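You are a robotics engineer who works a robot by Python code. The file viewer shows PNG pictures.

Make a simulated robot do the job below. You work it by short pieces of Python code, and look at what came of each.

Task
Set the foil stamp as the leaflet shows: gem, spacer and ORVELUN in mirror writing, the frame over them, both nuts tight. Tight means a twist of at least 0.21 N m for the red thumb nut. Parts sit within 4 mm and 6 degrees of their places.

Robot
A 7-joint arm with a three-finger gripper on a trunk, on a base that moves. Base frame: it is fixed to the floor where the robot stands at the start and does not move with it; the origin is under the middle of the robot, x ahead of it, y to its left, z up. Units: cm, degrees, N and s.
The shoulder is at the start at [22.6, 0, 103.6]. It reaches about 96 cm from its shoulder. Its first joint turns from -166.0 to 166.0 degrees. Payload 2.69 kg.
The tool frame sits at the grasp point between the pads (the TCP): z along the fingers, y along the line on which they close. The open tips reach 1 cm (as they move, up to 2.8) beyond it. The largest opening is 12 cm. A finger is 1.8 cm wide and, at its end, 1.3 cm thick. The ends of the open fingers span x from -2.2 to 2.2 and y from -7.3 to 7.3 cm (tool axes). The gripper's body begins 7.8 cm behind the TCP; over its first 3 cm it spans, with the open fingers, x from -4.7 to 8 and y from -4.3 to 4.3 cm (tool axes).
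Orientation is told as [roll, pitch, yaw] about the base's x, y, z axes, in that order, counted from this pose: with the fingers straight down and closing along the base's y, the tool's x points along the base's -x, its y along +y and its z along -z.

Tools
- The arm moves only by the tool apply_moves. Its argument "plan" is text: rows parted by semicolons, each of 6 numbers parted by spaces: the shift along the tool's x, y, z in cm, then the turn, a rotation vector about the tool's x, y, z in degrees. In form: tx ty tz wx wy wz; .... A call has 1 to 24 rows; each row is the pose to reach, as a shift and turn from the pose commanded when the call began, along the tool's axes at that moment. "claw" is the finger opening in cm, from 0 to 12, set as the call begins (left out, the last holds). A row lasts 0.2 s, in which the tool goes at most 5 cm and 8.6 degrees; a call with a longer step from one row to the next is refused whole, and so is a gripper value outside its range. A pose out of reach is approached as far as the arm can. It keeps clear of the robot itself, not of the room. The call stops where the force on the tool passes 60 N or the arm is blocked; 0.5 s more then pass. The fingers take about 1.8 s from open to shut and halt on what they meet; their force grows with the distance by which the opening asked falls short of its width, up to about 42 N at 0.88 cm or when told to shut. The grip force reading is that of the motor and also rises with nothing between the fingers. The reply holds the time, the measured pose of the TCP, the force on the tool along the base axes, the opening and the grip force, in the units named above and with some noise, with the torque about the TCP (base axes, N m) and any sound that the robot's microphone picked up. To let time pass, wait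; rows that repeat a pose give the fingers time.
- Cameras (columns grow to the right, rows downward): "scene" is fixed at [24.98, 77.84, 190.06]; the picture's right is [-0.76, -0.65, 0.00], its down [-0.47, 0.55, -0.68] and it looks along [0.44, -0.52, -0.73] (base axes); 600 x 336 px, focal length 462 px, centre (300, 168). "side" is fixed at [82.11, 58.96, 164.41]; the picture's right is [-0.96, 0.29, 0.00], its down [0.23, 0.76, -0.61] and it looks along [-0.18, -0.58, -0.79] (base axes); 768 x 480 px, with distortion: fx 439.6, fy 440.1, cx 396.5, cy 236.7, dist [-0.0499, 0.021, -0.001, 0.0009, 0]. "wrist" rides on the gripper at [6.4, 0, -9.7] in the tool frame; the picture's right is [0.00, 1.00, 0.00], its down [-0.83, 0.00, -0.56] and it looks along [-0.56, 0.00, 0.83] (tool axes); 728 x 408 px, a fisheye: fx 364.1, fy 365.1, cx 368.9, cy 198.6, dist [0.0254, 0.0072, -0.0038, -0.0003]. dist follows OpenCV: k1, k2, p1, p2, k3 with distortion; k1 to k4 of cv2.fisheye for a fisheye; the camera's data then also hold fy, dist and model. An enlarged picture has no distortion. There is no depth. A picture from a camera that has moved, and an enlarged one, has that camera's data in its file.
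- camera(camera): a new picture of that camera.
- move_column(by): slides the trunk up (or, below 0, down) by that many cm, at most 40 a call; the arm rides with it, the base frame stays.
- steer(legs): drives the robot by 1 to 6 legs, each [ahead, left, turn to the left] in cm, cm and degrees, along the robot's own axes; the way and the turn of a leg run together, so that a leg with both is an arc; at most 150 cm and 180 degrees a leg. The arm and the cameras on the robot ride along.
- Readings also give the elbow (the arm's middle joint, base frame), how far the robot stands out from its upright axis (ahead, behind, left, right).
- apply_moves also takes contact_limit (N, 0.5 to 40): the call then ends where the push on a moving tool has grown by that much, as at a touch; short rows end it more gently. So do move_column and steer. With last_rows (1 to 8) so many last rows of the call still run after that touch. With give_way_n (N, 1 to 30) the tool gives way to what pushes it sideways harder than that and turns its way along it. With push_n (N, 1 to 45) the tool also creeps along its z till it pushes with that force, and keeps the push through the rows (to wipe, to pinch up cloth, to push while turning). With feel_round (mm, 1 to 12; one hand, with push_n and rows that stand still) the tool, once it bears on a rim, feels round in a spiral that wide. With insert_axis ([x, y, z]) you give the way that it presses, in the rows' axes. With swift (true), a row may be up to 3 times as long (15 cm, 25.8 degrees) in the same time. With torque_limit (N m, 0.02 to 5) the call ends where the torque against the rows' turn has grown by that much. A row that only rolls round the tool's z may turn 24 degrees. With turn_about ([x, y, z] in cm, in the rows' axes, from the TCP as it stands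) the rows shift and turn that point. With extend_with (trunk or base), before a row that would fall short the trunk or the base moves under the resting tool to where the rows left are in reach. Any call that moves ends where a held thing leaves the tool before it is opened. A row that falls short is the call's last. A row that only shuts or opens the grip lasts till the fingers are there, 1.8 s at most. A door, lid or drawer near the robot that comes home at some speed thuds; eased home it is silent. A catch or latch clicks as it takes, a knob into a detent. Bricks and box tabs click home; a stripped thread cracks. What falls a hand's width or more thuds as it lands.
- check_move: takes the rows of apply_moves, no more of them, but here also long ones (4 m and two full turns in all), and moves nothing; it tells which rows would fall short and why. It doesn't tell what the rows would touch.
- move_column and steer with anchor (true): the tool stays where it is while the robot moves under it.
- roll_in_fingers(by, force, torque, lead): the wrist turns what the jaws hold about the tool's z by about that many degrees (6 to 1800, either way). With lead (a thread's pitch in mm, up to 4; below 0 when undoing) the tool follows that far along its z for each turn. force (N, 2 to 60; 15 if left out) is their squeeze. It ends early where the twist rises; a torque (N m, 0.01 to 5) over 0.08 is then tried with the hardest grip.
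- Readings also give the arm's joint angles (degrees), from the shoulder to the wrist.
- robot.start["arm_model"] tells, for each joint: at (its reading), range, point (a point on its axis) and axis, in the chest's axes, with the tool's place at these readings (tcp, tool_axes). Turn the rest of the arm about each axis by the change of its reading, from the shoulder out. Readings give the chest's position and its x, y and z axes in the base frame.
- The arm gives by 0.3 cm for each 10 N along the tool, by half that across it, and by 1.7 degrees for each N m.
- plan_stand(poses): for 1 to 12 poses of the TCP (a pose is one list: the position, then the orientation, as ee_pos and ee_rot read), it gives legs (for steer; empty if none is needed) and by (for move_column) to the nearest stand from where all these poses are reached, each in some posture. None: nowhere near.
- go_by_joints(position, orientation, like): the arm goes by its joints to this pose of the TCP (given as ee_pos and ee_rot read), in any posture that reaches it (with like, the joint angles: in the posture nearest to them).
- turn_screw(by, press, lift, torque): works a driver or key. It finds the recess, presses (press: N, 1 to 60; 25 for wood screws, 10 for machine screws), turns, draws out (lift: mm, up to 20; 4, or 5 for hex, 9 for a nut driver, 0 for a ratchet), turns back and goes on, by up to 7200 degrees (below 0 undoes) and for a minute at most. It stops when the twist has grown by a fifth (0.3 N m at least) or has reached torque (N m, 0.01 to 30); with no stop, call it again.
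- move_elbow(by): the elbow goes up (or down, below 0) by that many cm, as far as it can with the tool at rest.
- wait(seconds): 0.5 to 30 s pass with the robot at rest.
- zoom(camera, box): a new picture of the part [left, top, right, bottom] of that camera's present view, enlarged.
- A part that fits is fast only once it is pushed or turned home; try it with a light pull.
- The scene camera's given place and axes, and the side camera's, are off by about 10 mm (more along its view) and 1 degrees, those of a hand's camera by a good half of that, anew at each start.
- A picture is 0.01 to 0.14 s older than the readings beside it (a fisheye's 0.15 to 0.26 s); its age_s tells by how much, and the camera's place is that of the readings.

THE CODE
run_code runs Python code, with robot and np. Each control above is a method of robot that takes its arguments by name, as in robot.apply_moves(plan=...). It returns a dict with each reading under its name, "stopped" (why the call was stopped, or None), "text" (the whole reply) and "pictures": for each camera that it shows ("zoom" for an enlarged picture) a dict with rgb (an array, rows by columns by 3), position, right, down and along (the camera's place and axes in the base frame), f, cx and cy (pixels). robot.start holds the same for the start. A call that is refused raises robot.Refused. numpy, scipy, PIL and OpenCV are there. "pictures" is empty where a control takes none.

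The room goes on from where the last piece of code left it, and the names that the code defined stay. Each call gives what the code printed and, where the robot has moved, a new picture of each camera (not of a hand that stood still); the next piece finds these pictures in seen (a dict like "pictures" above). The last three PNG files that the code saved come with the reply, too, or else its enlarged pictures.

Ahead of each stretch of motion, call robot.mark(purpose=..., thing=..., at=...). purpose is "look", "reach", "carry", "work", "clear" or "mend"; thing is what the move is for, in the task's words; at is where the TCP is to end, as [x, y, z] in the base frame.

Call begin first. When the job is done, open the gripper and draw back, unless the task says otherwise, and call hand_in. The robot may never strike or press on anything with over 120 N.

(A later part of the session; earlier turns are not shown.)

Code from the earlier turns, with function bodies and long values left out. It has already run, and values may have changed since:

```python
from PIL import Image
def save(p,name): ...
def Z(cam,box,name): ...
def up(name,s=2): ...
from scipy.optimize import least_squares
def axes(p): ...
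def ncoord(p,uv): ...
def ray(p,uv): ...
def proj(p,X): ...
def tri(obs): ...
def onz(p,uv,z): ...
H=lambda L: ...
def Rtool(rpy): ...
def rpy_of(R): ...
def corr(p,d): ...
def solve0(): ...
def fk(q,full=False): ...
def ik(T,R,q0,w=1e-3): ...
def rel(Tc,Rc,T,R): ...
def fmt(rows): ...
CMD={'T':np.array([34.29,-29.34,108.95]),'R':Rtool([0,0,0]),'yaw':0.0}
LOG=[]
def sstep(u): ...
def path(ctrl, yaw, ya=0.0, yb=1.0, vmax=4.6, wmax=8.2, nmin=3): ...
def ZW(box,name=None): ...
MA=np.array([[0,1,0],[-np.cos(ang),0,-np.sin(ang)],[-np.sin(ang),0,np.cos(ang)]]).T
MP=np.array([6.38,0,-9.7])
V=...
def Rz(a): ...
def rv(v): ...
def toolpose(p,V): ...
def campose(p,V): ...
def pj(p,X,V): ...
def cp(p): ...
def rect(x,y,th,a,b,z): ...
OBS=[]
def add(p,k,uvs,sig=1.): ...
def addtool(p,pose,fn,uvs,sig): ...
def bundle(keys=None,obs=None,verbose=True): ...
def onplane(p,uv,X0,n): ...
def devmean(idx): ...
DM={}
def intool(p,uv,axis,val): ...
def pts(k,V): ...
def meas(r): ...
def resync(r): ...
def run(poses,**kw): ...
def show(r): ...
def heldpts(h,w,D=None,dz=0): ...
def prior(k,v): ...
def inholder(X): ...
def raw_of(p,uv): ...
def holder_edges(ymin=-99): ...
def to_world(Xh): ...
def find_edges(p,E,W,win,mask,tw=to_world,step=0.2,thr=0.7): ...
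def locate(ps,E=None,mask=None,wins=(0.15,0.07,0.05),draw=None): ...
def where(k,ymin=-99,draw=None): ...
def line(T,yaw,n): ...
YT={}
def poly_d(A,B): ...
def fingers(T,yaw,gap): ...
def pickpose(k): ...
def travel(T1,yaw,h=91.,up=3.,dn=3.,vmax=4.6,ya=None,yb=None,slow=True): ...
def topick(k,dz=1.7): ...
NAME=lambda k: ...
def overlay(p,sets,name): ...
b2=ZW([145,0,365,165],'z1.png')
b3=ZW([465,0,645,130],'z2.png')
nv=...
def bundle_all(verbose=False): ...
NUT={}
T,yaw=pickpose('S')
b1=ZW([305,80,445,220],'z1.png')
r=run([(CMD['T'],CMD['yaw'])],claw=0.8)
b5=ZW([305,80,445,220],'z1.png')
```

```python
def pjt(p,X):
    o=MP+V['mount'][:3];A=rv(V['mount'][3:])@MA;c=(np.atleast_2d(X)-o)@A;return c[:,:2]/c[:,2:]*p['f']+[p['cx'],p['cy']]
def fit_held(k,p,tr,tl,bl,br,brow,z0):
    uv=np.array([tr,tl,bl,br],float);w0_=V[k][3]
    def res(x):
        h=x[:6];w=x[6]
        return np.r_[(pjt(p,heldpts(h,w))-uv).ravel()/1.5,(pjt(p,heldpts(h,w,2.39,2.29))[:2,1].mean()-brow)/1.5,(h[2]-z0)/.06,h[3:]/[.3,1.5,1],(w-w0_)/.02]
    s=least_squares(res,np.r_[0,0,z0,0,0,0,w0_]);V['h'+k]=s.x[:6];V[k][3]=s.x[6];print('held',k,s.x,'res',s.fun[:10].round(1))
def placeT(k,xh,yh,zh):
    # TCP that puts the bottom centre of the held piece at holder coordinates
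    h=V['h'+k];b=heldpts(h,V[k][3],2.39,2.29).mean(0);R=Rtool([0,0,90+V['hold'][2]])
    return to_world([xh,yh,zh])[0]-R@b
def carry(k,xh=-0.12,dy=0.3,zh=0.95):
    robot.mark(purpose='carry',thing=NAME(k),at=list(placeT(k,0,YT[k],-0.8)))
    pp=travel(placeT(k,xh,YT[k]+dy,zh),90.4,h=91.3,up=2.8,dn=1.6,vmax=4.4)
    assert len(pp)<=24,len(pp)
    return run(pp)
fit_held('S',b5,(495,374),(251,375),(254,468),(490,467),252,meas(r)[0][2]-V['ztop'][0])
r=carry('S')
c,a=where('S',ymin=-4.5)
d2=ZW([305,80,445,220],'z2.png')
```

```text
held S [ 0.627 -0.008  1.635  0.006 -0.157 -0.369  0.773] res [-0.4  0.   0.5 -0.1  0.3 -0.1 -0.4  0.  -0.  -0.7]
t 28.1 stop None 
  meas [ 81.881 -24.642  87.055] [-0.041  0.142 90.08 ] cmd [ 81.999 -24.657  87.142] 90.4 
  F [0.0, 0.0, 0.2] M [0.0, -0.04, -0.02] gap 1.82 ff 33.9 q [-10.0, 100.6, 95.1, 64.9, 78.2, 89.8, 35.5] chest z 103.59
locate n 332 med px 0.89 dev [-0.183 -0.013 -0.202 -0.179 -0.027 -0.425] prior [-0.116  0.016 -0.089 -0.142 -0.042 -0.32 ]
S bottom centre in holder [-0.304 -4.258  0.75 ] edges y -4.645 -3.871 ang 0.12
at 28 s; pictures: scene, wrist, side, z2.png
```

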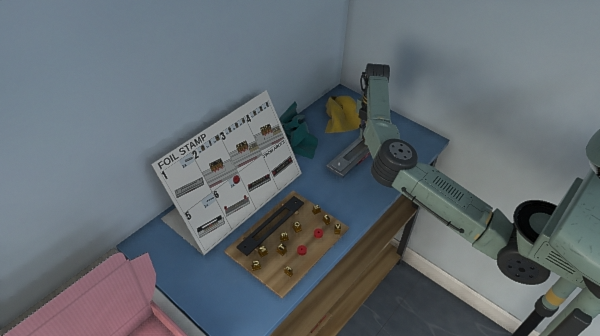

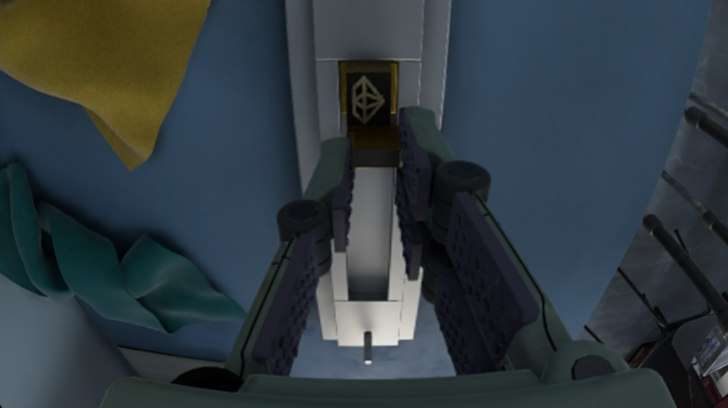

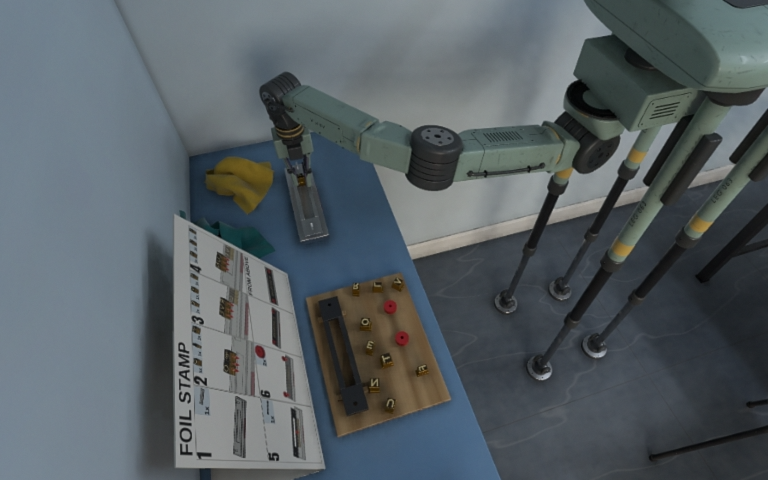

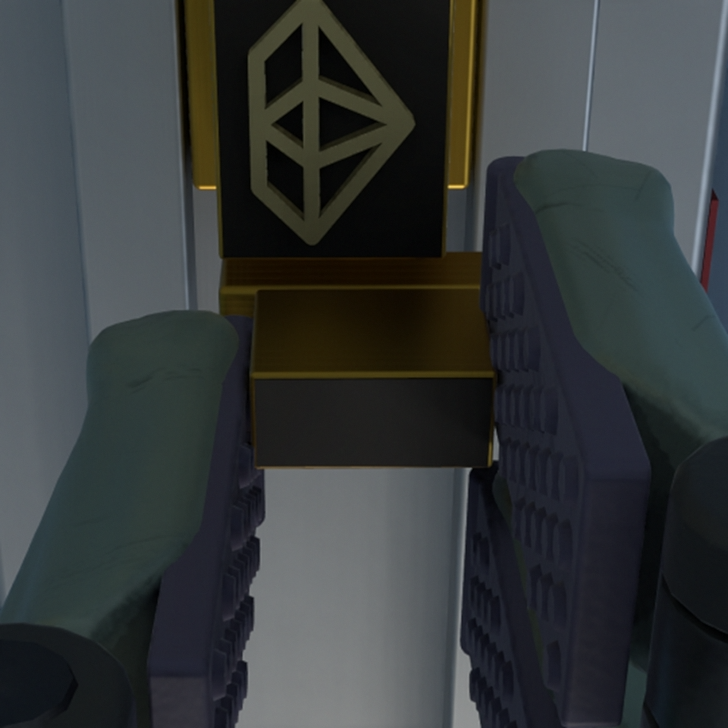

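```python
def mouth(k,dy=0.25,xh=-0.03):
    T0_=CMD['T'];T1=placeT(k,xh,YT[k]+dy,0.2);y=CMD['yaw']
    f=[(0.1,0.35),(0.3,0.75),(0.75,0.95),(1,1),(1,1)]
    return run([(T0_+(T1-T0_)*[a,b,b],y) for a,b in f],contact_limit=4)
r=mouth('S')
c,a=where('S',ymin=-4.5)
d2=ZW([305,80,445,220],'z2.png')
```

```text
t 29.2 stop None 
  meas [ 82.133 -24.72   86.382] [ 0.05   0.199 90.121] cmd [ 82.089 -24.706  86.392] 90.4 
  F [-0.3, 0.2, -0.4] M [0.04, 0.03, 0.04] gap 1.82 ff 34.2 q [-9.7, 100.0, 95.4, 64.3, 78.5, 89.4, 35.8] chest z 103.59
locate n 345 med px 0.97 dev [ 0.018 -0.031 -0.168 -0.215  0.052 -0.43 ] prior [ 0.039 -0.009 -0.012 -0.199  0.049 -0.279]
S bottom centre in holder [-0.019 -4.329  0.034] edges y -4.716 -3.942 ang 0.11
at 29 s; pictures: scene, wrist, side, z2.png
```

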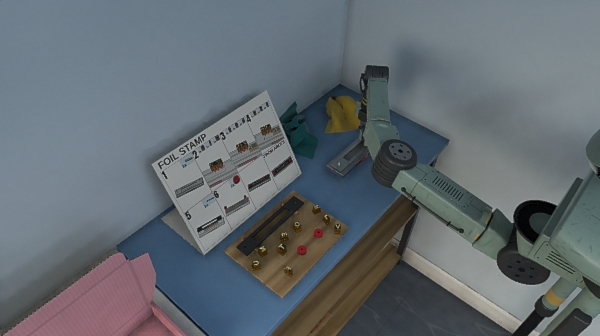

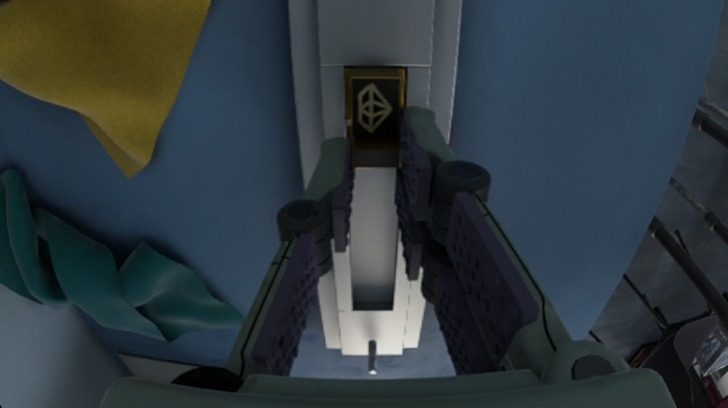

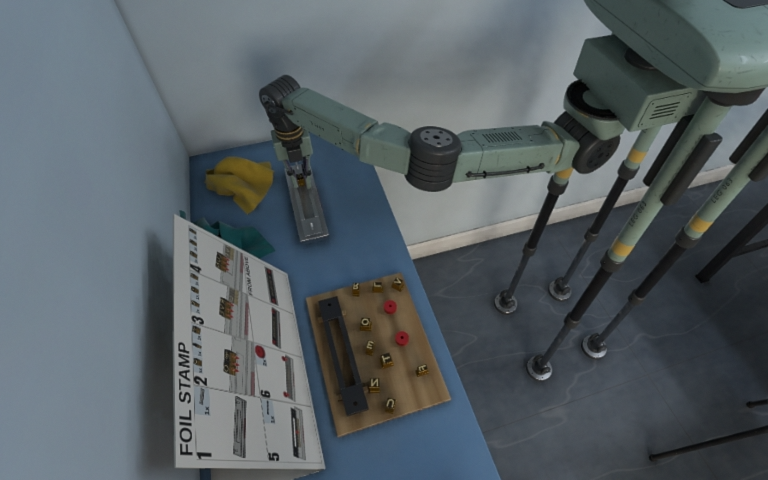

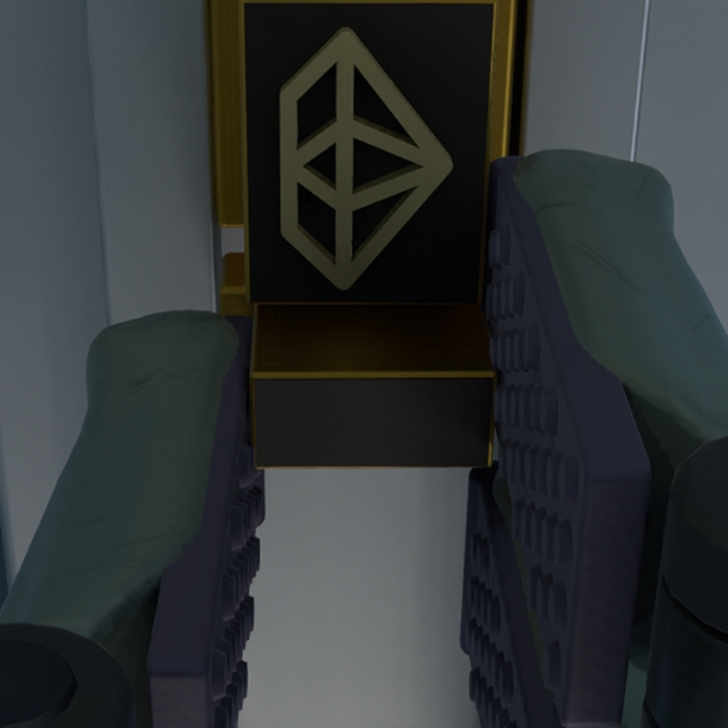

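```python
def topat(p,uvs): return inholder([onz(cp(p),u,V['hold'][3]+1.47) for u in uvs])
print(topat(d2,[(483,304),(247,303)]))
def seat(k,c,dx=None,yt=None,zb=-0.80):
    yt=YT[k] if yt is None else yt
    T=CMD['T']+[-c[0] if dx is None else dx,0,0];dz=zb-c[2];dy=yt-c[1]
    f=[(0,0.12),(0,0.35),(0.3,0.6),(0.7,0.82),(0.95,0.95),(1,1)]
    return run([(T+[0,a*dy,b*dz],CMD['yaw']) for a,b in f],contact_limit=4)
r=seat('S',c,dx=0.01)
c,a=where('S',ymin=-4.0)
d2=ZW([305,80,445,220],'z2.png')
```

```text
[[-0.874 -4.885  1.47 ]
 [ 0.927 -4.897  1.47 ]]
t 30.7 stop stopped in row 5: the force on the tool changed by as much as was asked; the commanded pose now lies on the row's line, as far along as the tool got 
  meas [ 82.084 -24.73   86.187] [-0.135  0.199 90.142] cmd [ 82.084 -24.73   86.187] 90.14 
  F [2.8, -0.3, -0.3] M [-0.01, -0.07, 0.03] gap 1.82 ff 34.4 q [-9.8, 99.9, 95.5, 64.6, 78.7, 89.1, 35.6] chest z 103.59
locate n 345 med px 1.03 dev [-0.017  0.006 -0.167 -0.218 -0.133 -0.097] prior [ 0.002  0.005 -0.001 -0.199 -0.135  0.   ]
S bottom centre in holder [-0.045 -4.317 -0.169] edges y -4.704 -3.930 ang 0.19
at 31 s; pictures: scene, wrist, side, z2.png
```

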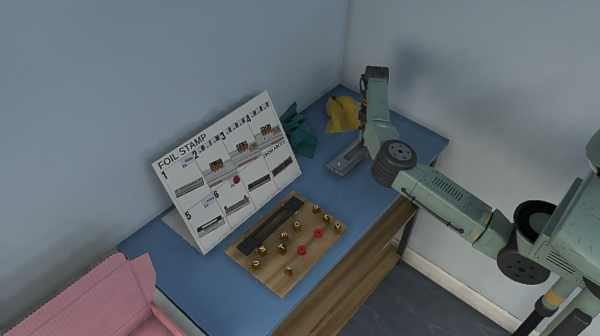

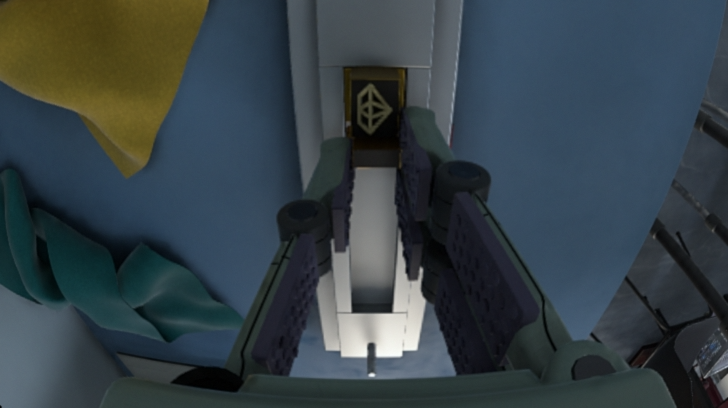

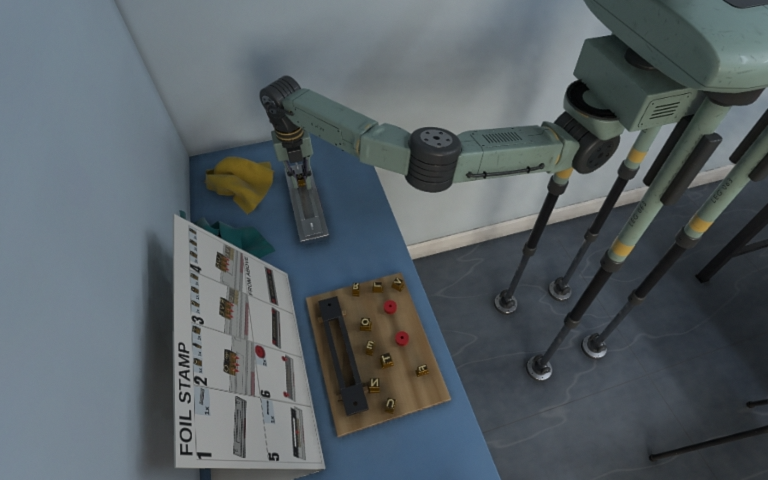

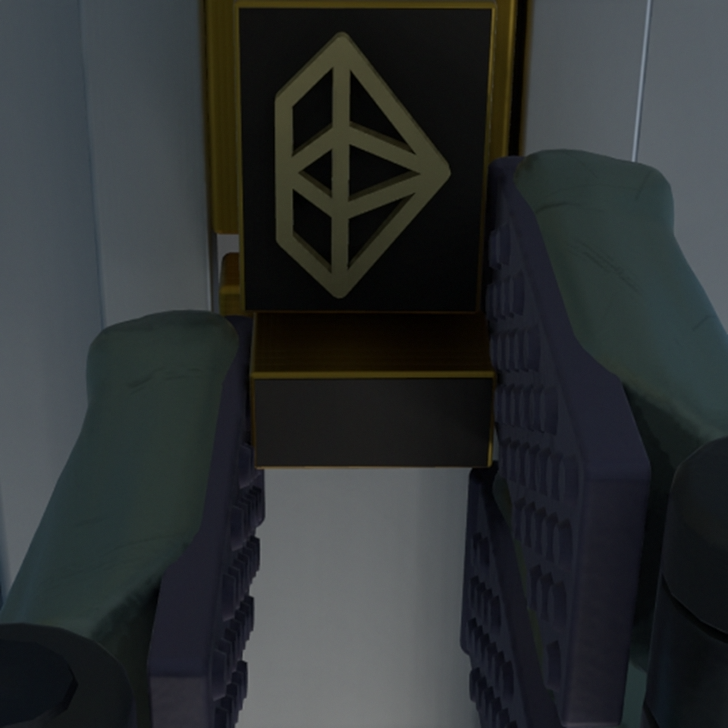

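```python
d3=Z('side',[285,168,321,192],'z3.png');d3['cam']='side'
T,R=toolpose(d2,V)
print(pj(d3,heldpts(V['hS'],V['S'][3],2.39,2.29)@R.T+T,V),pj(d3,heldpts(V['hS'],V['S'][3])@R.T+T,V))
print(pj(d3,to_world([[-1.235,-3.93,0],[1.235,-3.93,0],[-1.235,-2,0],[1.235,-2,0]]),V))
im=np.clip(d3['rgb'].astype(float)*1.8,0,255).astype(np.uint8);Image.fromarray(im).save('z3.png')
c,a=where('S',ymin=-4.0,draw='z1.png')
```

```text
[[435.016 300.496]
 [298.775 329.444]
 [306.301 360.132]
 [443.049 330.948]] [[396.335 210.174]
 [293.87  231.652]
 [301.493 262.427]
 [404.346 240.772]]
[[441.179 324.195]
 [299.633 354.286]
 [461.128 401.272]
 [318.244 431.978]]
locate n 345 med px 1.03 dev [-0.017  0.006 -0.167 -0.217 -0.133 -0.098] prior [ 0.002  0.005 -0.001 -0.199 -0.135  0.   ]
S bottom centre in holder [-0.045 -4.317 -0.17 ] edges y -4.704 -3.930 ang 0.19
at 31 s; pictures: z3.png, z1.png
```

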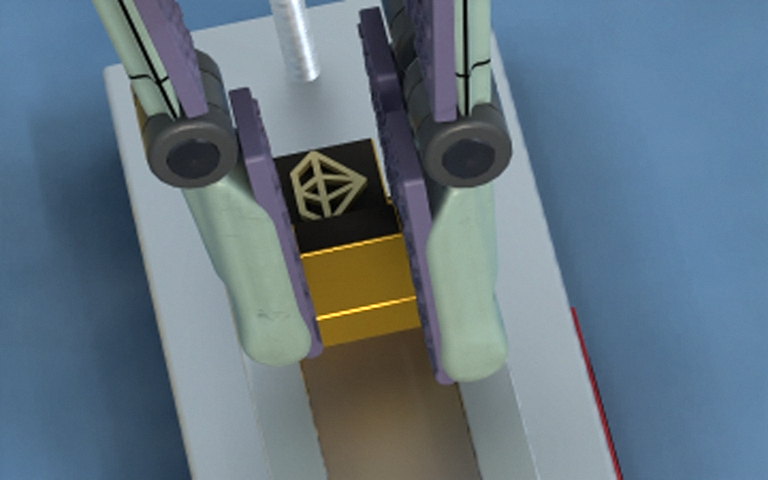

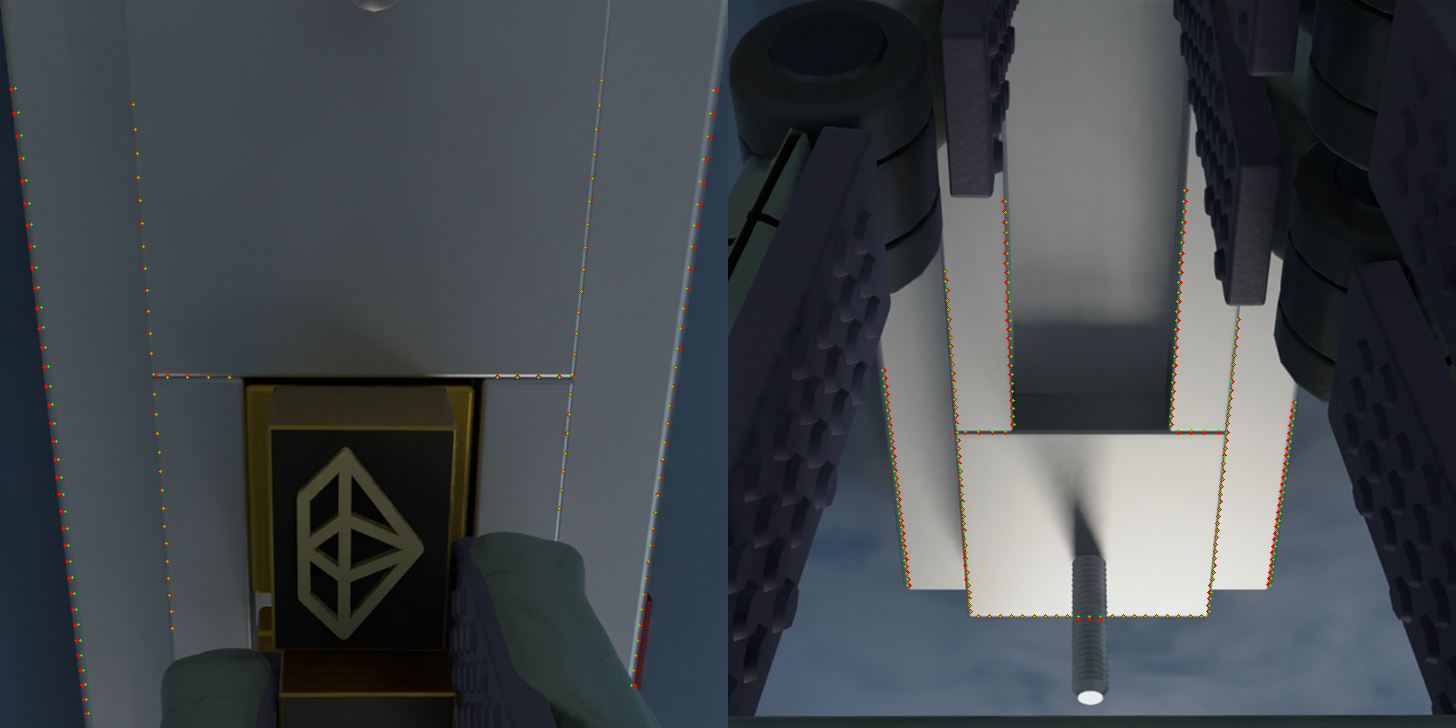

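```python
def run(poses,**kw):
    rows=[rel(CMD['T'],CMD['R'],T,Rtool([0,0,y])) for T,y in poses];Ts=CMD['T'].copy()
    r=robot.apply_moves(plan=fmt(rows),**kw)
    if r['stopped'] and "row's line" in r['stopped']:
        import re
        i=int(re.search(r'row (\d+)',r['stopped']).group(1))-1;B=np.array(poses[i][0]);A=np.array(poses[i-1][0]) if i else Ts
        if np.linalg.norm(B-A)<1e-6: A=Ts
        d=(B-A)/np.linalg.norm(B-A);CMD['T']=A+d*((meas(r)[0]-A)@d);CMD['yaw']=poses[i][1];CMD['R']=Rtool([0,0,CMD['yaw']])
    elif r['stopped']: resync(r)
    else: CMD['T']=np.array(poses[-1][0],float);CMD['yaw']=poses[-1][1]; CMD['R']=Rtool([0,0,CMD['yaw']])
    LOG.append((CMD['T'].copy(),CMD['yaw'],{k:v for k,v in r.items() if k!='pictures'}))
    show(r); return r
CMD['T']=np.array([82.099,-24.70,86.17]);CMD['yaw']=90.4;CMD['R']=Rtool([0,0,90.4])
T=CMD['T']+[0.045,0,0]
r=run([(T+[0,0,dz],90.4) for dz in (0.08,0.03,-0.1,-0.3,-0.52,-0.7)],contact_limit=4)
c,a=where('S',ymin=-4.0)
d2=ZW([305,80,445,220],'z2.png')
```

```text
t 32.3 stop None 
  meas [ 82.113 -24.752  85.528] [-0.069  0.142 89.988] cmd [ 82.144 -24.7    85.47 ] 90.4 
  F [1.0, -1.0, 1.7] M [-0.02, 0.02, -0.04] gap 1.82 ff 34.0 q [-9.7, 99.4, 95.8, 64.6, 79.0, 88.7, 35.7] chest z 103.6
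locate n 349 med px 0.92 dev [-0.066 -0.016 -0.112 -0.182 -0.064 -0.39 ] prior [-0.032 -0.051  0.06  -0.142 -0.07  -0.412]
S bottom centre in holder [-0.039 -4.306 -0.832] edges y -4.692 -3.919 ang 0.15
at 32 s; pictures: scene, wrist, side, z2.png
```

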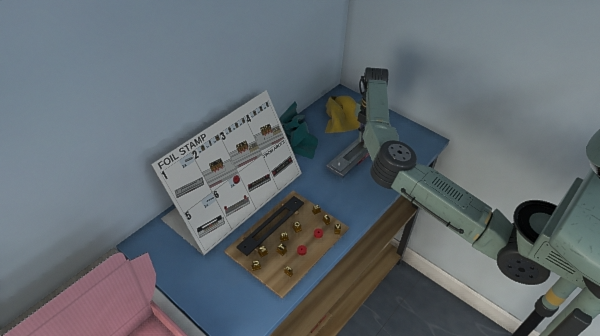

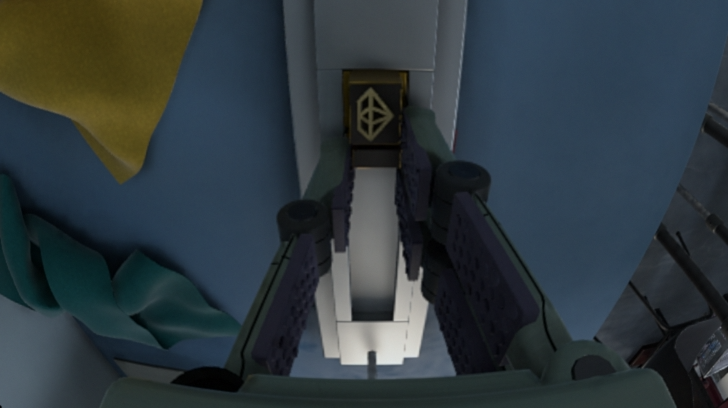

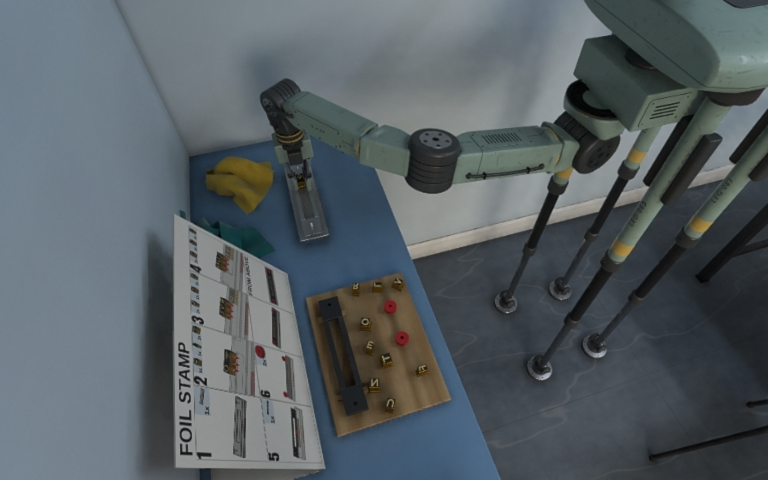

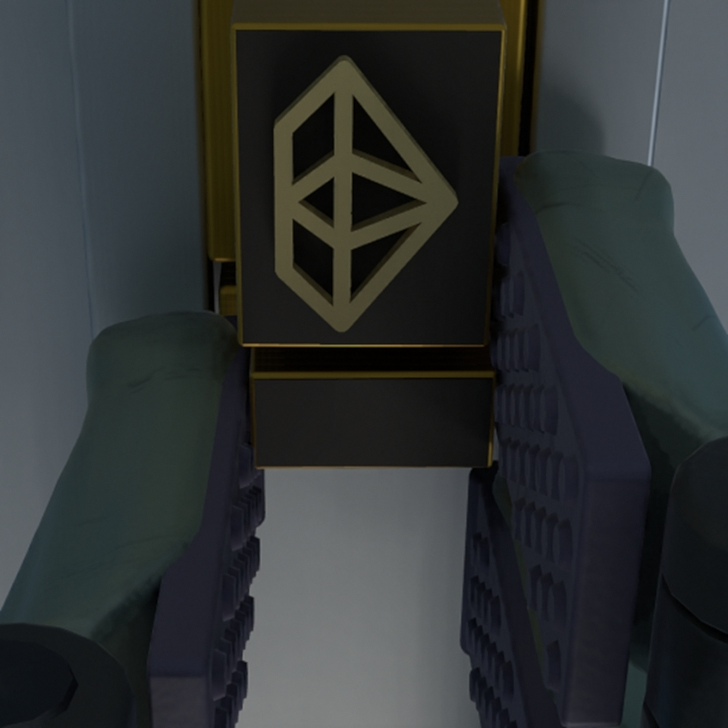

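```python
r=run([(CMD['T']+[0.02,-0.1,0.0],90.4),(CMD['T']+[0.03,-0.16,0.0],90.4)])
robot.mark(purpose='clear',thing='spacer',at=list(CMD['T']))
r=run([(CMD['T'],CMD['yaw'])],claw=3.0)
d2=ZW([305,55,445,195],'z2.png')
d3=Z('side',[285,168,321,192],'z3.png');d3['cam']='side'
print(pj(d3,pts('studb',V),V),pj(d3,pts('hbase',V),V))
```

```text
t 32.8 stop None 
  meas [ 82.173 -24.729  85.498] [ 0.118  0.193 90.183] cmd [ 82.174 -24.86   85.47 ] 90.4 
  F [-0.7, 0.4, 2.0] M [0.07, -0.01, -0.06] gap 1.82 ff 34.4 q [-9.6, 99.3, 95.8, 64.2, 78.9, 88.8, 35.8] chest z 103.6
t 33.6 stop None 
  meas [ 82.108 -24.894  85.43 ] [ 0.109  0.124 89.995] cmd [ 82.174 -24.86   85.47 ] 90.4 
  F [-0.2, -0.8, 0.5] M [0.01, 0.01, -0.03] gap 3.0 ff 0.1 q [-9.3, 99.3, 95.9, 64.0, 78.9, 88.8, 35.9] chest z 103.59
    mean force : [-0.42, 0.59, 1.77]
[[528.07  971.358]
 [304.99   76.118]] [[ 346.517 1155.235]
 [ 104.638   68.595]
 [ 479.676   -7.665]
 [ 772.563 1054.836]]
at 34 s; pictures: scene, wrist, side, z2.png, z3.png
```

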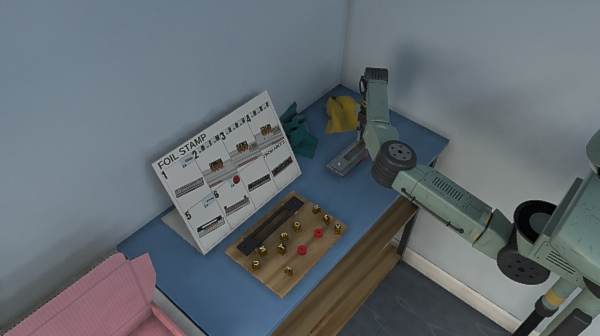

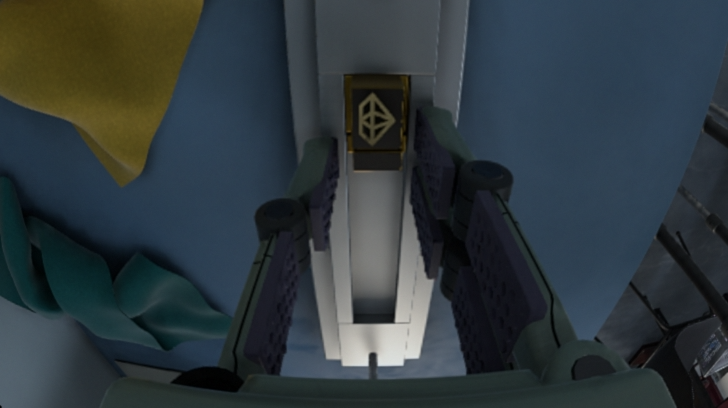

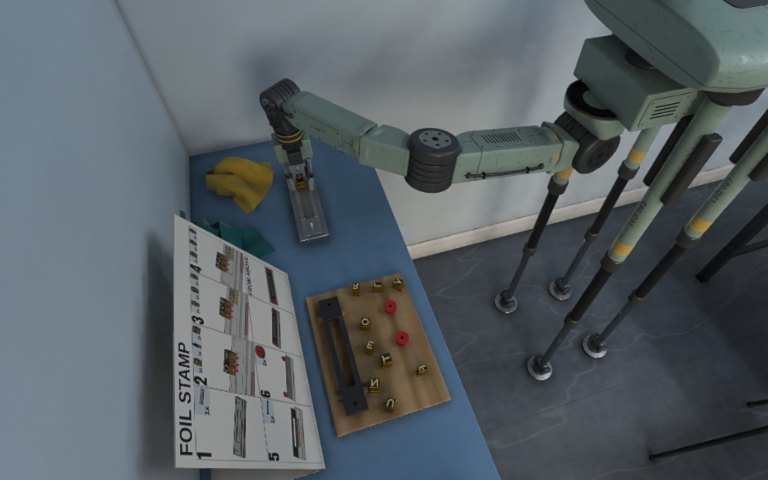

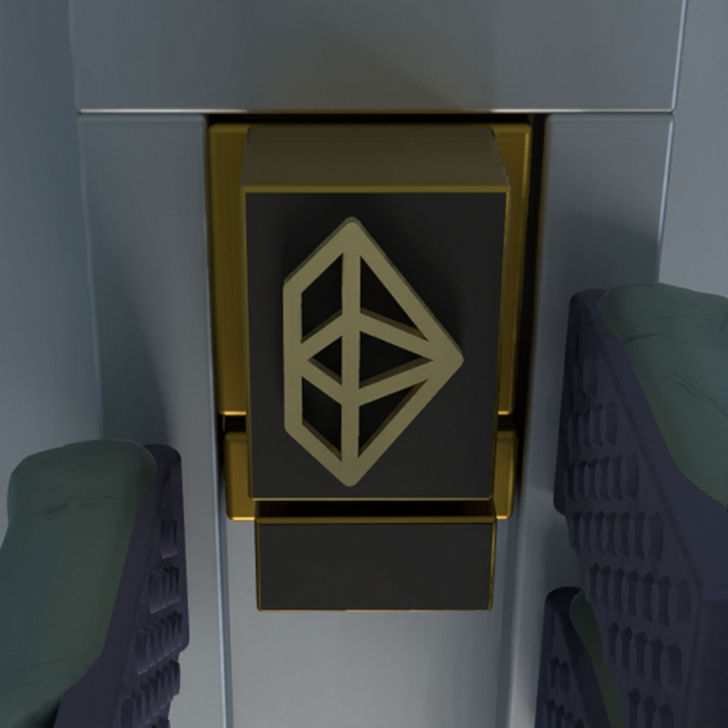

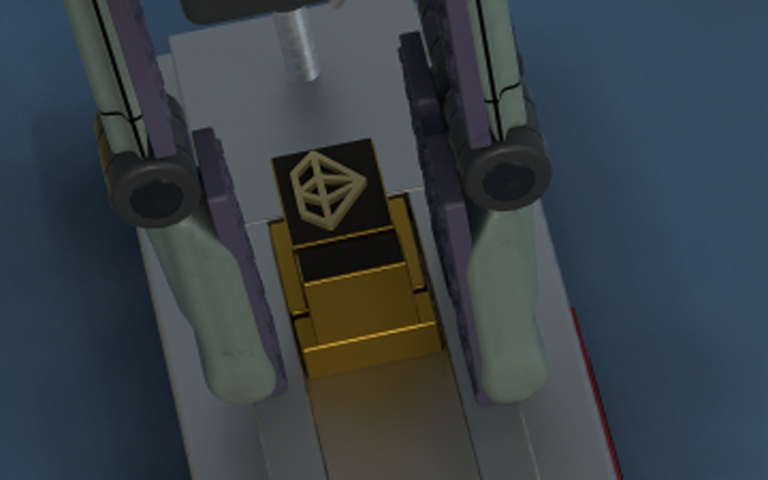

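```python
d4=ZW([315,275,430,390],'z1.png')
keep=(d2,d3,d4)
def topick(k,dz=0):
    T,yaw=pickpose(k)
    robot.mark(purpose='reach',thing=NAME(k),at=list(T))
    pp=travel(T+[0,0,dz],yaw,h=91,up=2.6,dn=3.2)
    assert len(pp)<=24,len(pp)
    ck=robot.check_move(plan=fmt([rel(CMD['T'],CMD['R'],T,Rtool([0,0,y])) for T,y in pp]))['text'];assert 'every row' in ck,ck
    for P,y in pp:
        if P[2]<T[2]+2.2 and np.linalg.norm(P[:2]-T[:2])<20: assert np.linalg.norm(P[:2]-T[:2])<0.1 and abs(y-yaw)<1,(P,y)
    return run(pp)
r=topick('O',0.05)
b1=ZW([305,80,445,220],'z2.png');V['dev%d'%b1['idx']]=devmean(b1['idx']);print(pj(b1,pts('O',V),V))
```

```text
t 36.7 stop None 
  meas [76.341 17.468 84.29 ] [ 0.124  0.131 70.395] cmd [76.184 17.429 84.459] 70.27 
  F [-0.2, 0.5, 0.0] M [-0.02, 0.0, -0.03] gap 3.0 ff 0.1 q [-62.1, 97.5, 91.6, 87.9, 82.3, 88.8, 84.0] chest z 103.59
[[273.989 598.18 ]
 [271.159 381.162]
 [515.735 381.946]
 [500.454 598.654]]
at 37 s; pictures: scene, wrist, side, z1.png, z2.png
```

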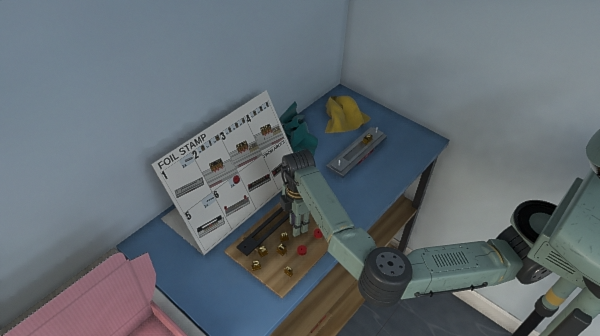

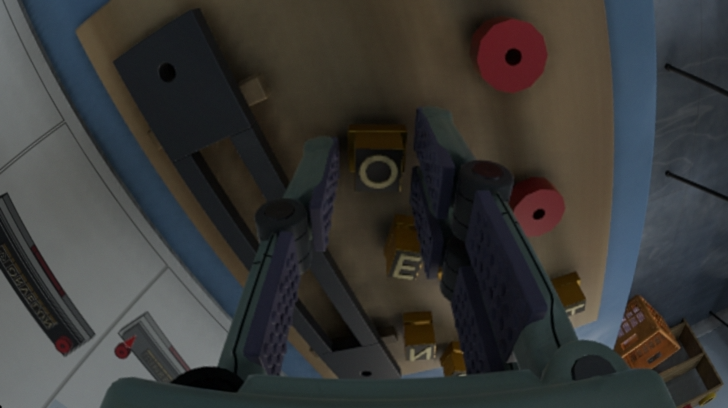

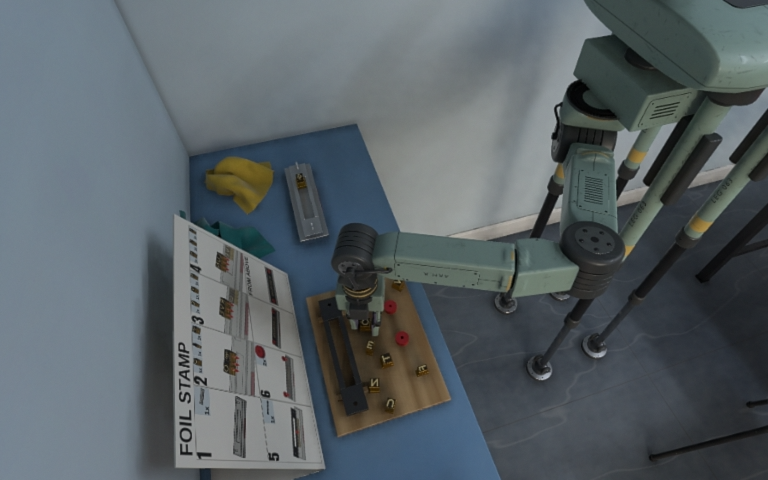

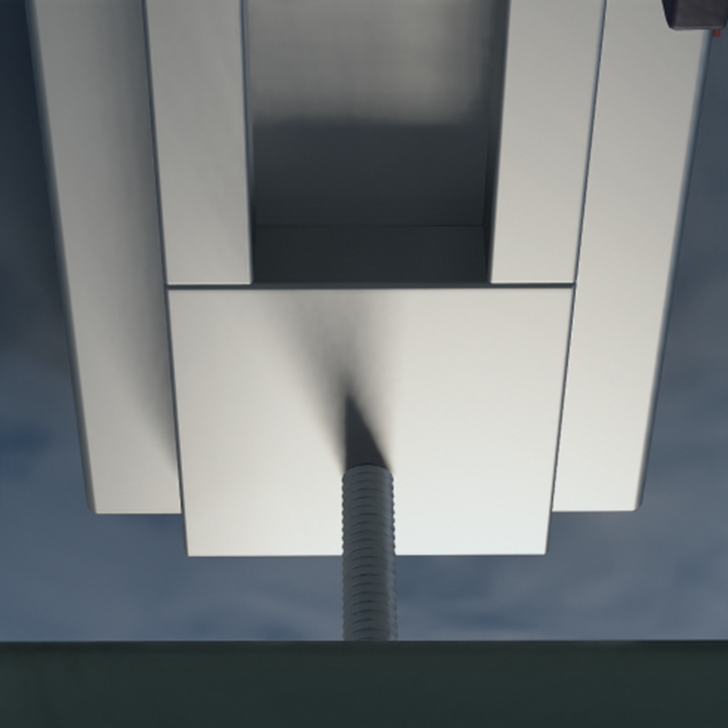

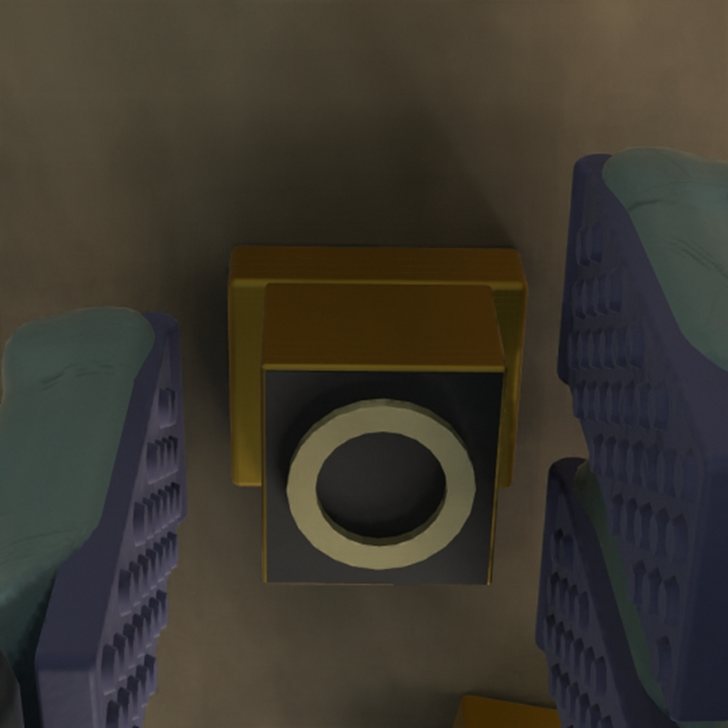

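```python
r=run([(CMD['T'],CMD['yaw'])],claw=0.8)
b5=ZW([305,80,445,220],'z1.png')
b2=ZW([105,0,295,200]);Image.fromarray(np.clip(b2['rgb']*2.,0,255).astype(np.uint8)).save('z2.png')
b3=ZW([300,290,445,385]);Image.fromarray(np.clip(b3['rgb']*2.,0,255).astype(np.uint8)).save('z3.png')
```

```text
t 37.7 stop None 
  meas [76.317 17.415 84.382] [ 0.123  0.033 70.095] cmd [76.184 17.429 84.459] 70.27 
  F [-0.5, 1.1, 1.9] M [0.01, 0.06, 0.03] gap 1.77 ff 38.7 q [-62.1, 97.6, 91.6, 88.0, 82.3, 88.8, 84.2] chest z 103.6
    mean force : [-0.35, 0.22, 0.95]
at 38 s; pictures: scene, wrist, side, z1.png, z2.png, z3.png
```

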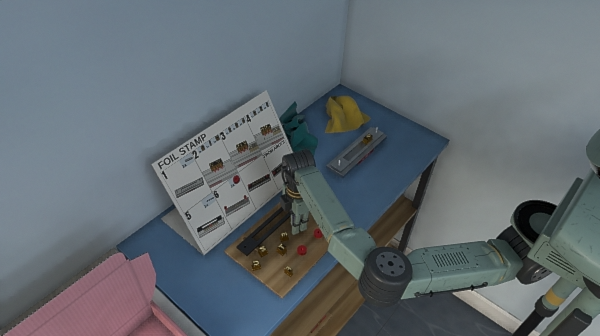

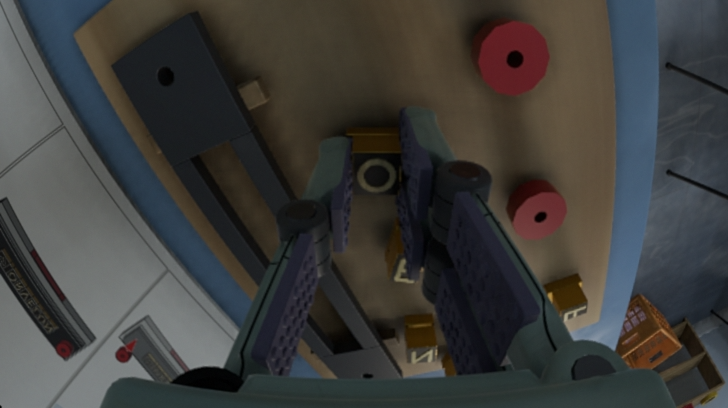

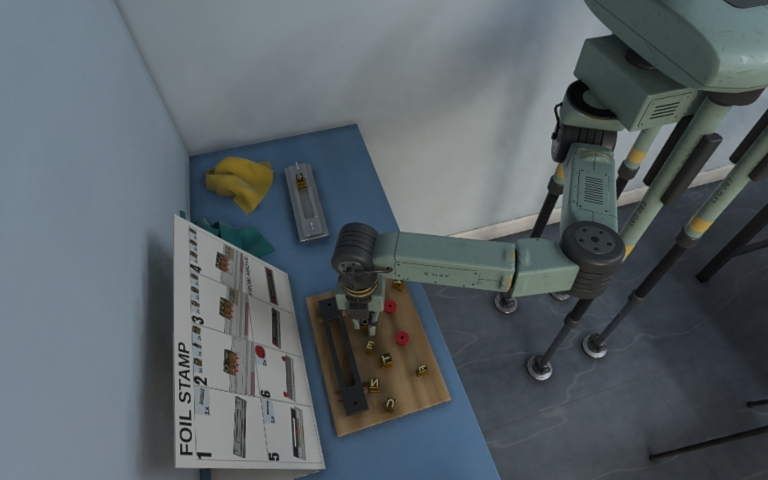

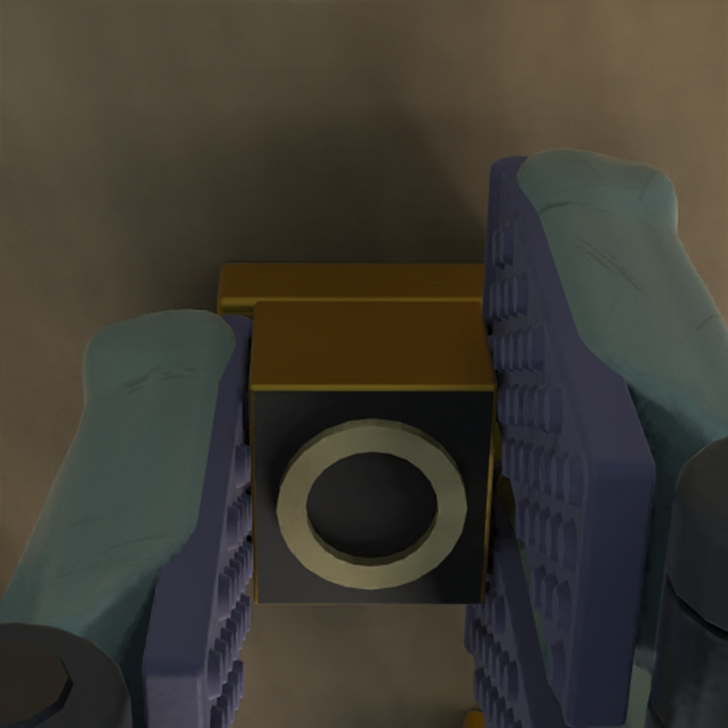

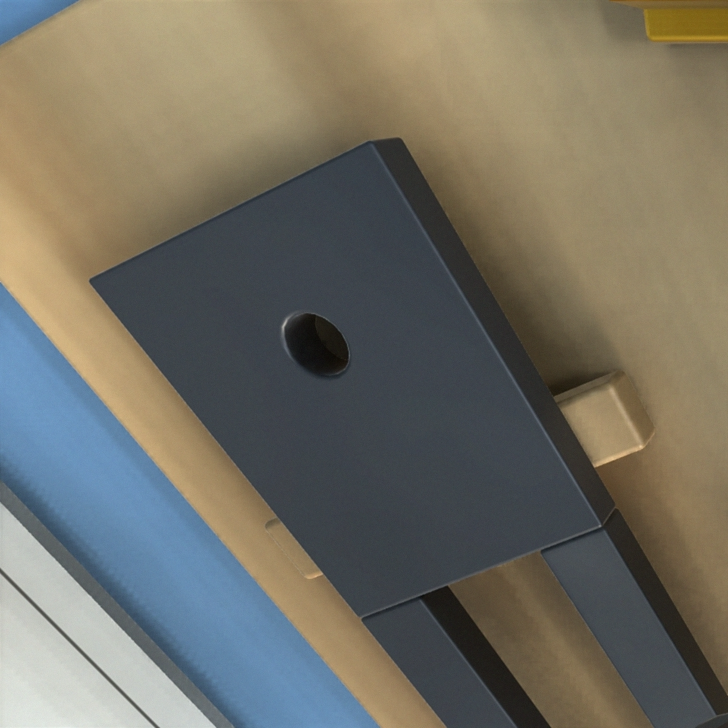

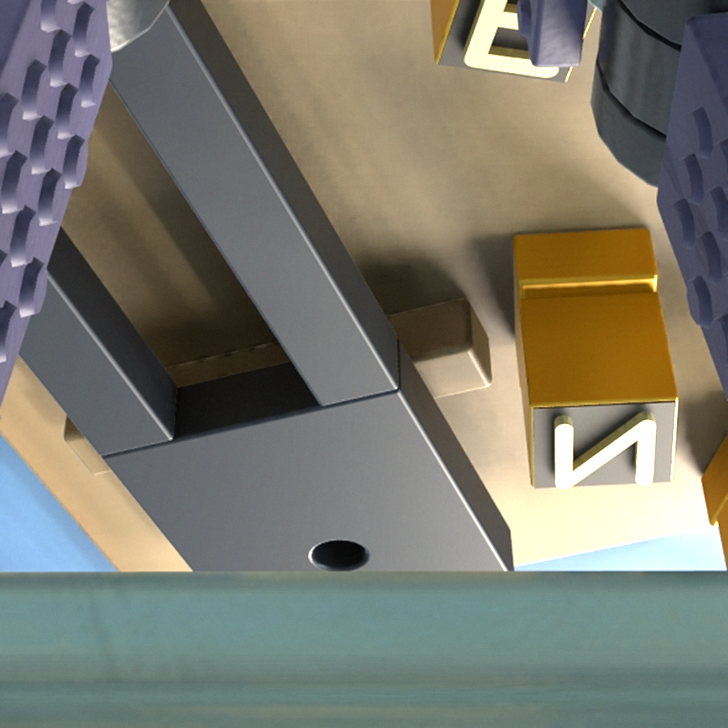

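```python
kd2,kd3,kd4=keep
V['dev%d'%kd2['idx']]=devmean(kd2['idx']);V['dev%d'%b2['idx']]=devmean(b2['idx'])
V['pG']=np.array([0.03,-6.09,0.]);V['pS']=np.array([0,-4.45,0.]);V['Hh']=np.array([1.47])
_pts2=pts
def pts(k,V):
    if k[0]=='p' and len(k)==2:
        h=V['hold'];return rect(*V[k][:3],V['D'][0],V[k[1]][3],V['Hh'][0])@Rz(h[2]).T+[h[0],h[1],h[3]]
    if k=='fseam': f=V['frame'];return rect(*f[:3],V['fdim'][0],V['fdim'][3],f[3])
    return _pts2(k,V)
add(kd2,'pG',[(241,188),(511,188),(494,500),(250,500)],1.5);add(kd2,'pS',[(255,519),(497,518),(492,611),(257,611)],1.5)
add(kd2,'hseam',[(76,113),(676,112)],1.5);add(kd2,'hslot',[(205,114),(547,113)],1.5)
add(kd3,'pG',[(272,157),(374,138),(394,227),(293,248)],1.5);add(kd3,'pS',[(296,253),(398,232),(406,263),(304,285)],1.5);add(kd3,'hplate',[(169,37)],1.5);add(kd3,'hslot',[(268,222),(406,192)],2)
add(kd4,'hslot',[(252,286),(490,285)],1.5);add(kd4,'hseam',[(166,287),(576,285)],1.5);add(kd4,'hplate',[(186,557),(548,555)],1.5);add(kd4,'hbase',[(89,515),(642,512)],2)
add(b2,'fc',[(89,280),(371,141)],1.5);add(b2,'fh',[(316,344)],1.5);add(b2,'fseam',[(361,619),(604,528)],1.5);add(b2,'fw',[(421,596),(541,551)],1.5)
add(b3,'fseam',[(102,457),(399,390)],1.5);add(b3,'fw',[(173,441),(322,407)],1.5);add(b3,'fh',[(339,555)],1.5);add(b3,'N',[(530,405),(678,399),(672,483),(532,489)],2)
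_prior3=prior
def prior(k,v):
    if k.startswith('dev'): return _prior3(k,v)/1.6
    return _prior3(k,v)
bundle_all()
for k in ['mount','tipz','ztop','hold','hdim','hG','pG','pS','Hh','D','G','S','N','frame','fdim']+[k for k in V if k.startswith('dev') and int(k[3:]) in {o[0].get('idx') for o in OBS}]: print(k,V[k],(V[k]-DM[int(k[3:])]) if k.startswith('dev') else '')
fit_held('O',b5,(497,388),(250,387),(255,604),(486,604),263,meas(r)[0][2]-V['ztop'][0])
```

```text
cost 159.68917697994064 769
mount [ 0.55  -0.381 -0.58  -0.219 -0.343 -0.236] 
tipz [1.001 2.876] 
ztop [82.834] 
hold [ 82.092 -21.05    0.191  82.322] 
hdim [ 4.351 24.948  2.481 14.575  6.882 25.894  0.821 21.583  2.406] 
hG [ 0.088 -0.015  1.485  0.054 -0.029  0.109] 
pG [ 0.035 -6.069 -0.056] 
pS [ 0.003 -4.398  0.017] 
Hh [1.52] 
D [1.769] 
G [ 70.177  33.918 -69.433   2.258] 
S [66.286 20.987 80.568  0.776] 
N [77.738 30.07  74.552  1.752] 
frame [82.232 21.754  0.799 82.157] 
fdim [ 4.138 24.743  2.073 14.77 ] 
dev0 [ 0.012 -0.024 -0.013 -0.006  0.069  0.048] [ 0.012 -0.024 -0.013 -0.006  0.069  0.048]
dev1 [ 0.003 -0.072 -0.149  0.054 -0.08  -0.096] [-0.012 -0.038 -0.062  0.066  0.051 -0.019]
dev2 [ 0.059  0.056 -0.066  0.033 -0.255  0.172] [ 0.046 -0.006  0.066  0.07  -0.152  0.07 ]
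dev4 [-0.063 -0.043 -0.004  0.135  0.321  0.231] [-0.063 -0.071 -0.014 -0.086  0.02  -0.084]
dev5 [ 0.088  0.039 -0.074 -0.094 -0.259 -0.024] [ 0.01  -0.01   0.072 -0.04  -0.221 -0.059]
dev7 [-0.071 -0.014 -0.063  0.258 -0.073 -0.24 ] [-0.031  0.035  0.061  0.233  0.042  0.073]
dev12 [ 0.04   0.018  0.009 -0.236 -0.042 -0.052] [ 0.024  0.006  0.109 -0.125 -0.097  0.032]
dev20 [-0.048  0.027 -0.185 -0.054  0.105 -0.407] [ 0.012  0.062 -0.147  0.07  -0.003 -0.002]
dev22 [ 0.128  0.032 -0.179 -0.053  0.148 -0.111] [-0.006  0.042 -0.099 -0.063  0.02   0.068]
held O [ 0.054 -0.005  1.466 -0.05  -0.341 -0.144  1.87 ] res [-0.4 -0.4  0.8  0.3  1.1  0.  -1.5 -0.  -0.1 -1.4]
at 38 s; pictures: none, as the robot has not moved
```

```python
EDGE={'S':V['pS'][1]+V['S'][3]/2}
YT['O']=-4.09+V['O'][3]/2
def carry(k,edge,xh=-0.02,zh=1.1):
    robot.mark(purpose='carry',thing=NAME(k),at=list(placeT(k,0,edge+V[k][3]/2,-0.7)))
    pp=travel(placeT(k,xh,edge+V[k][3]/2+0.45,zh),90.5,h=91.3,up=2.8,dn=1.6,vmax=4.4)
    assert len(pp)<=24,len(pp)
    return run(pp)
def mouth(k,c,edge,gap=0.28,xh=0.02,zh=0.2):
    T0_=CMD['T'];T1=placeT(k,xh,0,0);y=CMD['yaw']
    T1=np.array([placeT(k,xh,c[1],0)[0],T0_[1]+edge+gap+V[k][3]/2-c[1],T0_[2]+zh-c[2]-0.04])
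    f=[(0.1,0.35),(0.35,0.75),(0.85,0.95),(1,1),(1,1)]
    return run([(T0_+(T1-T0_)*[a,b,b],y) for a,b in f],contact_limit=4)
r=carry('O',EDGE['S'])
assert not r['stopped']
c,a=where('O',ymin=EDGE['S']+2.5)
d2=ZW([305,80,445,220]);print('held diff',np.abs(d2['rgb'][400:590,265:480].astype(float)-b5['rgb'][400:590,265:480]).mean())
r=mouth('O',c,EDGE['S'])
c,a=where('O',ymin=EDGE['S']+2.5)
d2=ZW([305,80,445,220],'z2.png')
```

```text
t 41.0 stop None 
  meas [ 81.955 -23.747  87.213] [ 0.114 -0.097 90.612] cmd [ 82.078 -23.635  87.178] 90.5 
  F [0.5, -0.5, -0.3] M [0.03, -0.03, 0.04] gap 1.77 ff 38.7 q [-11.0, 100.9, 95.2, 65.5, 77.9, 90.0, 35.4] chest z 103.59
locate n 292 med px 0.75 dev [-0.168 -0.099 -0.049  0.087  0.129 -0.495] prior [-0.125 -0.112  0.031  0.096  0.115  0.112]
O bottom centre in holder [-0.196 -2.718  1.051] edges y -3.653 -1.783 ang -0.04
held diff 13.908943288453692
t 42.1 stop None 
  meas [ 82.047 -23.636  86.382] [ 0.114 -0.134 90.685] cmd [ 82.118 -23.712  86.288] 90.5 
  F [0.2, -0.1, -0.4] M [0.0, 0.03, 0.0] gap 1.77 ff 38.6 q [-11.1, 100.3, 95.6, 65.6, 78.3, 89.4, 35.4] chest z 103.59
locate n 306 med px 0.75 dev [-0.141  0.044 -0.037  0.106  0.13  -0.007] prior [-0.072  0.078  0.093  0.133  0.116  0.185]
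O bottom centre in holder [-0.129 -2.651  0.173] edges y -3.586 -1.716 ang 0.45
at 42 s; pictures: scene, wrist, side, z2.png
```

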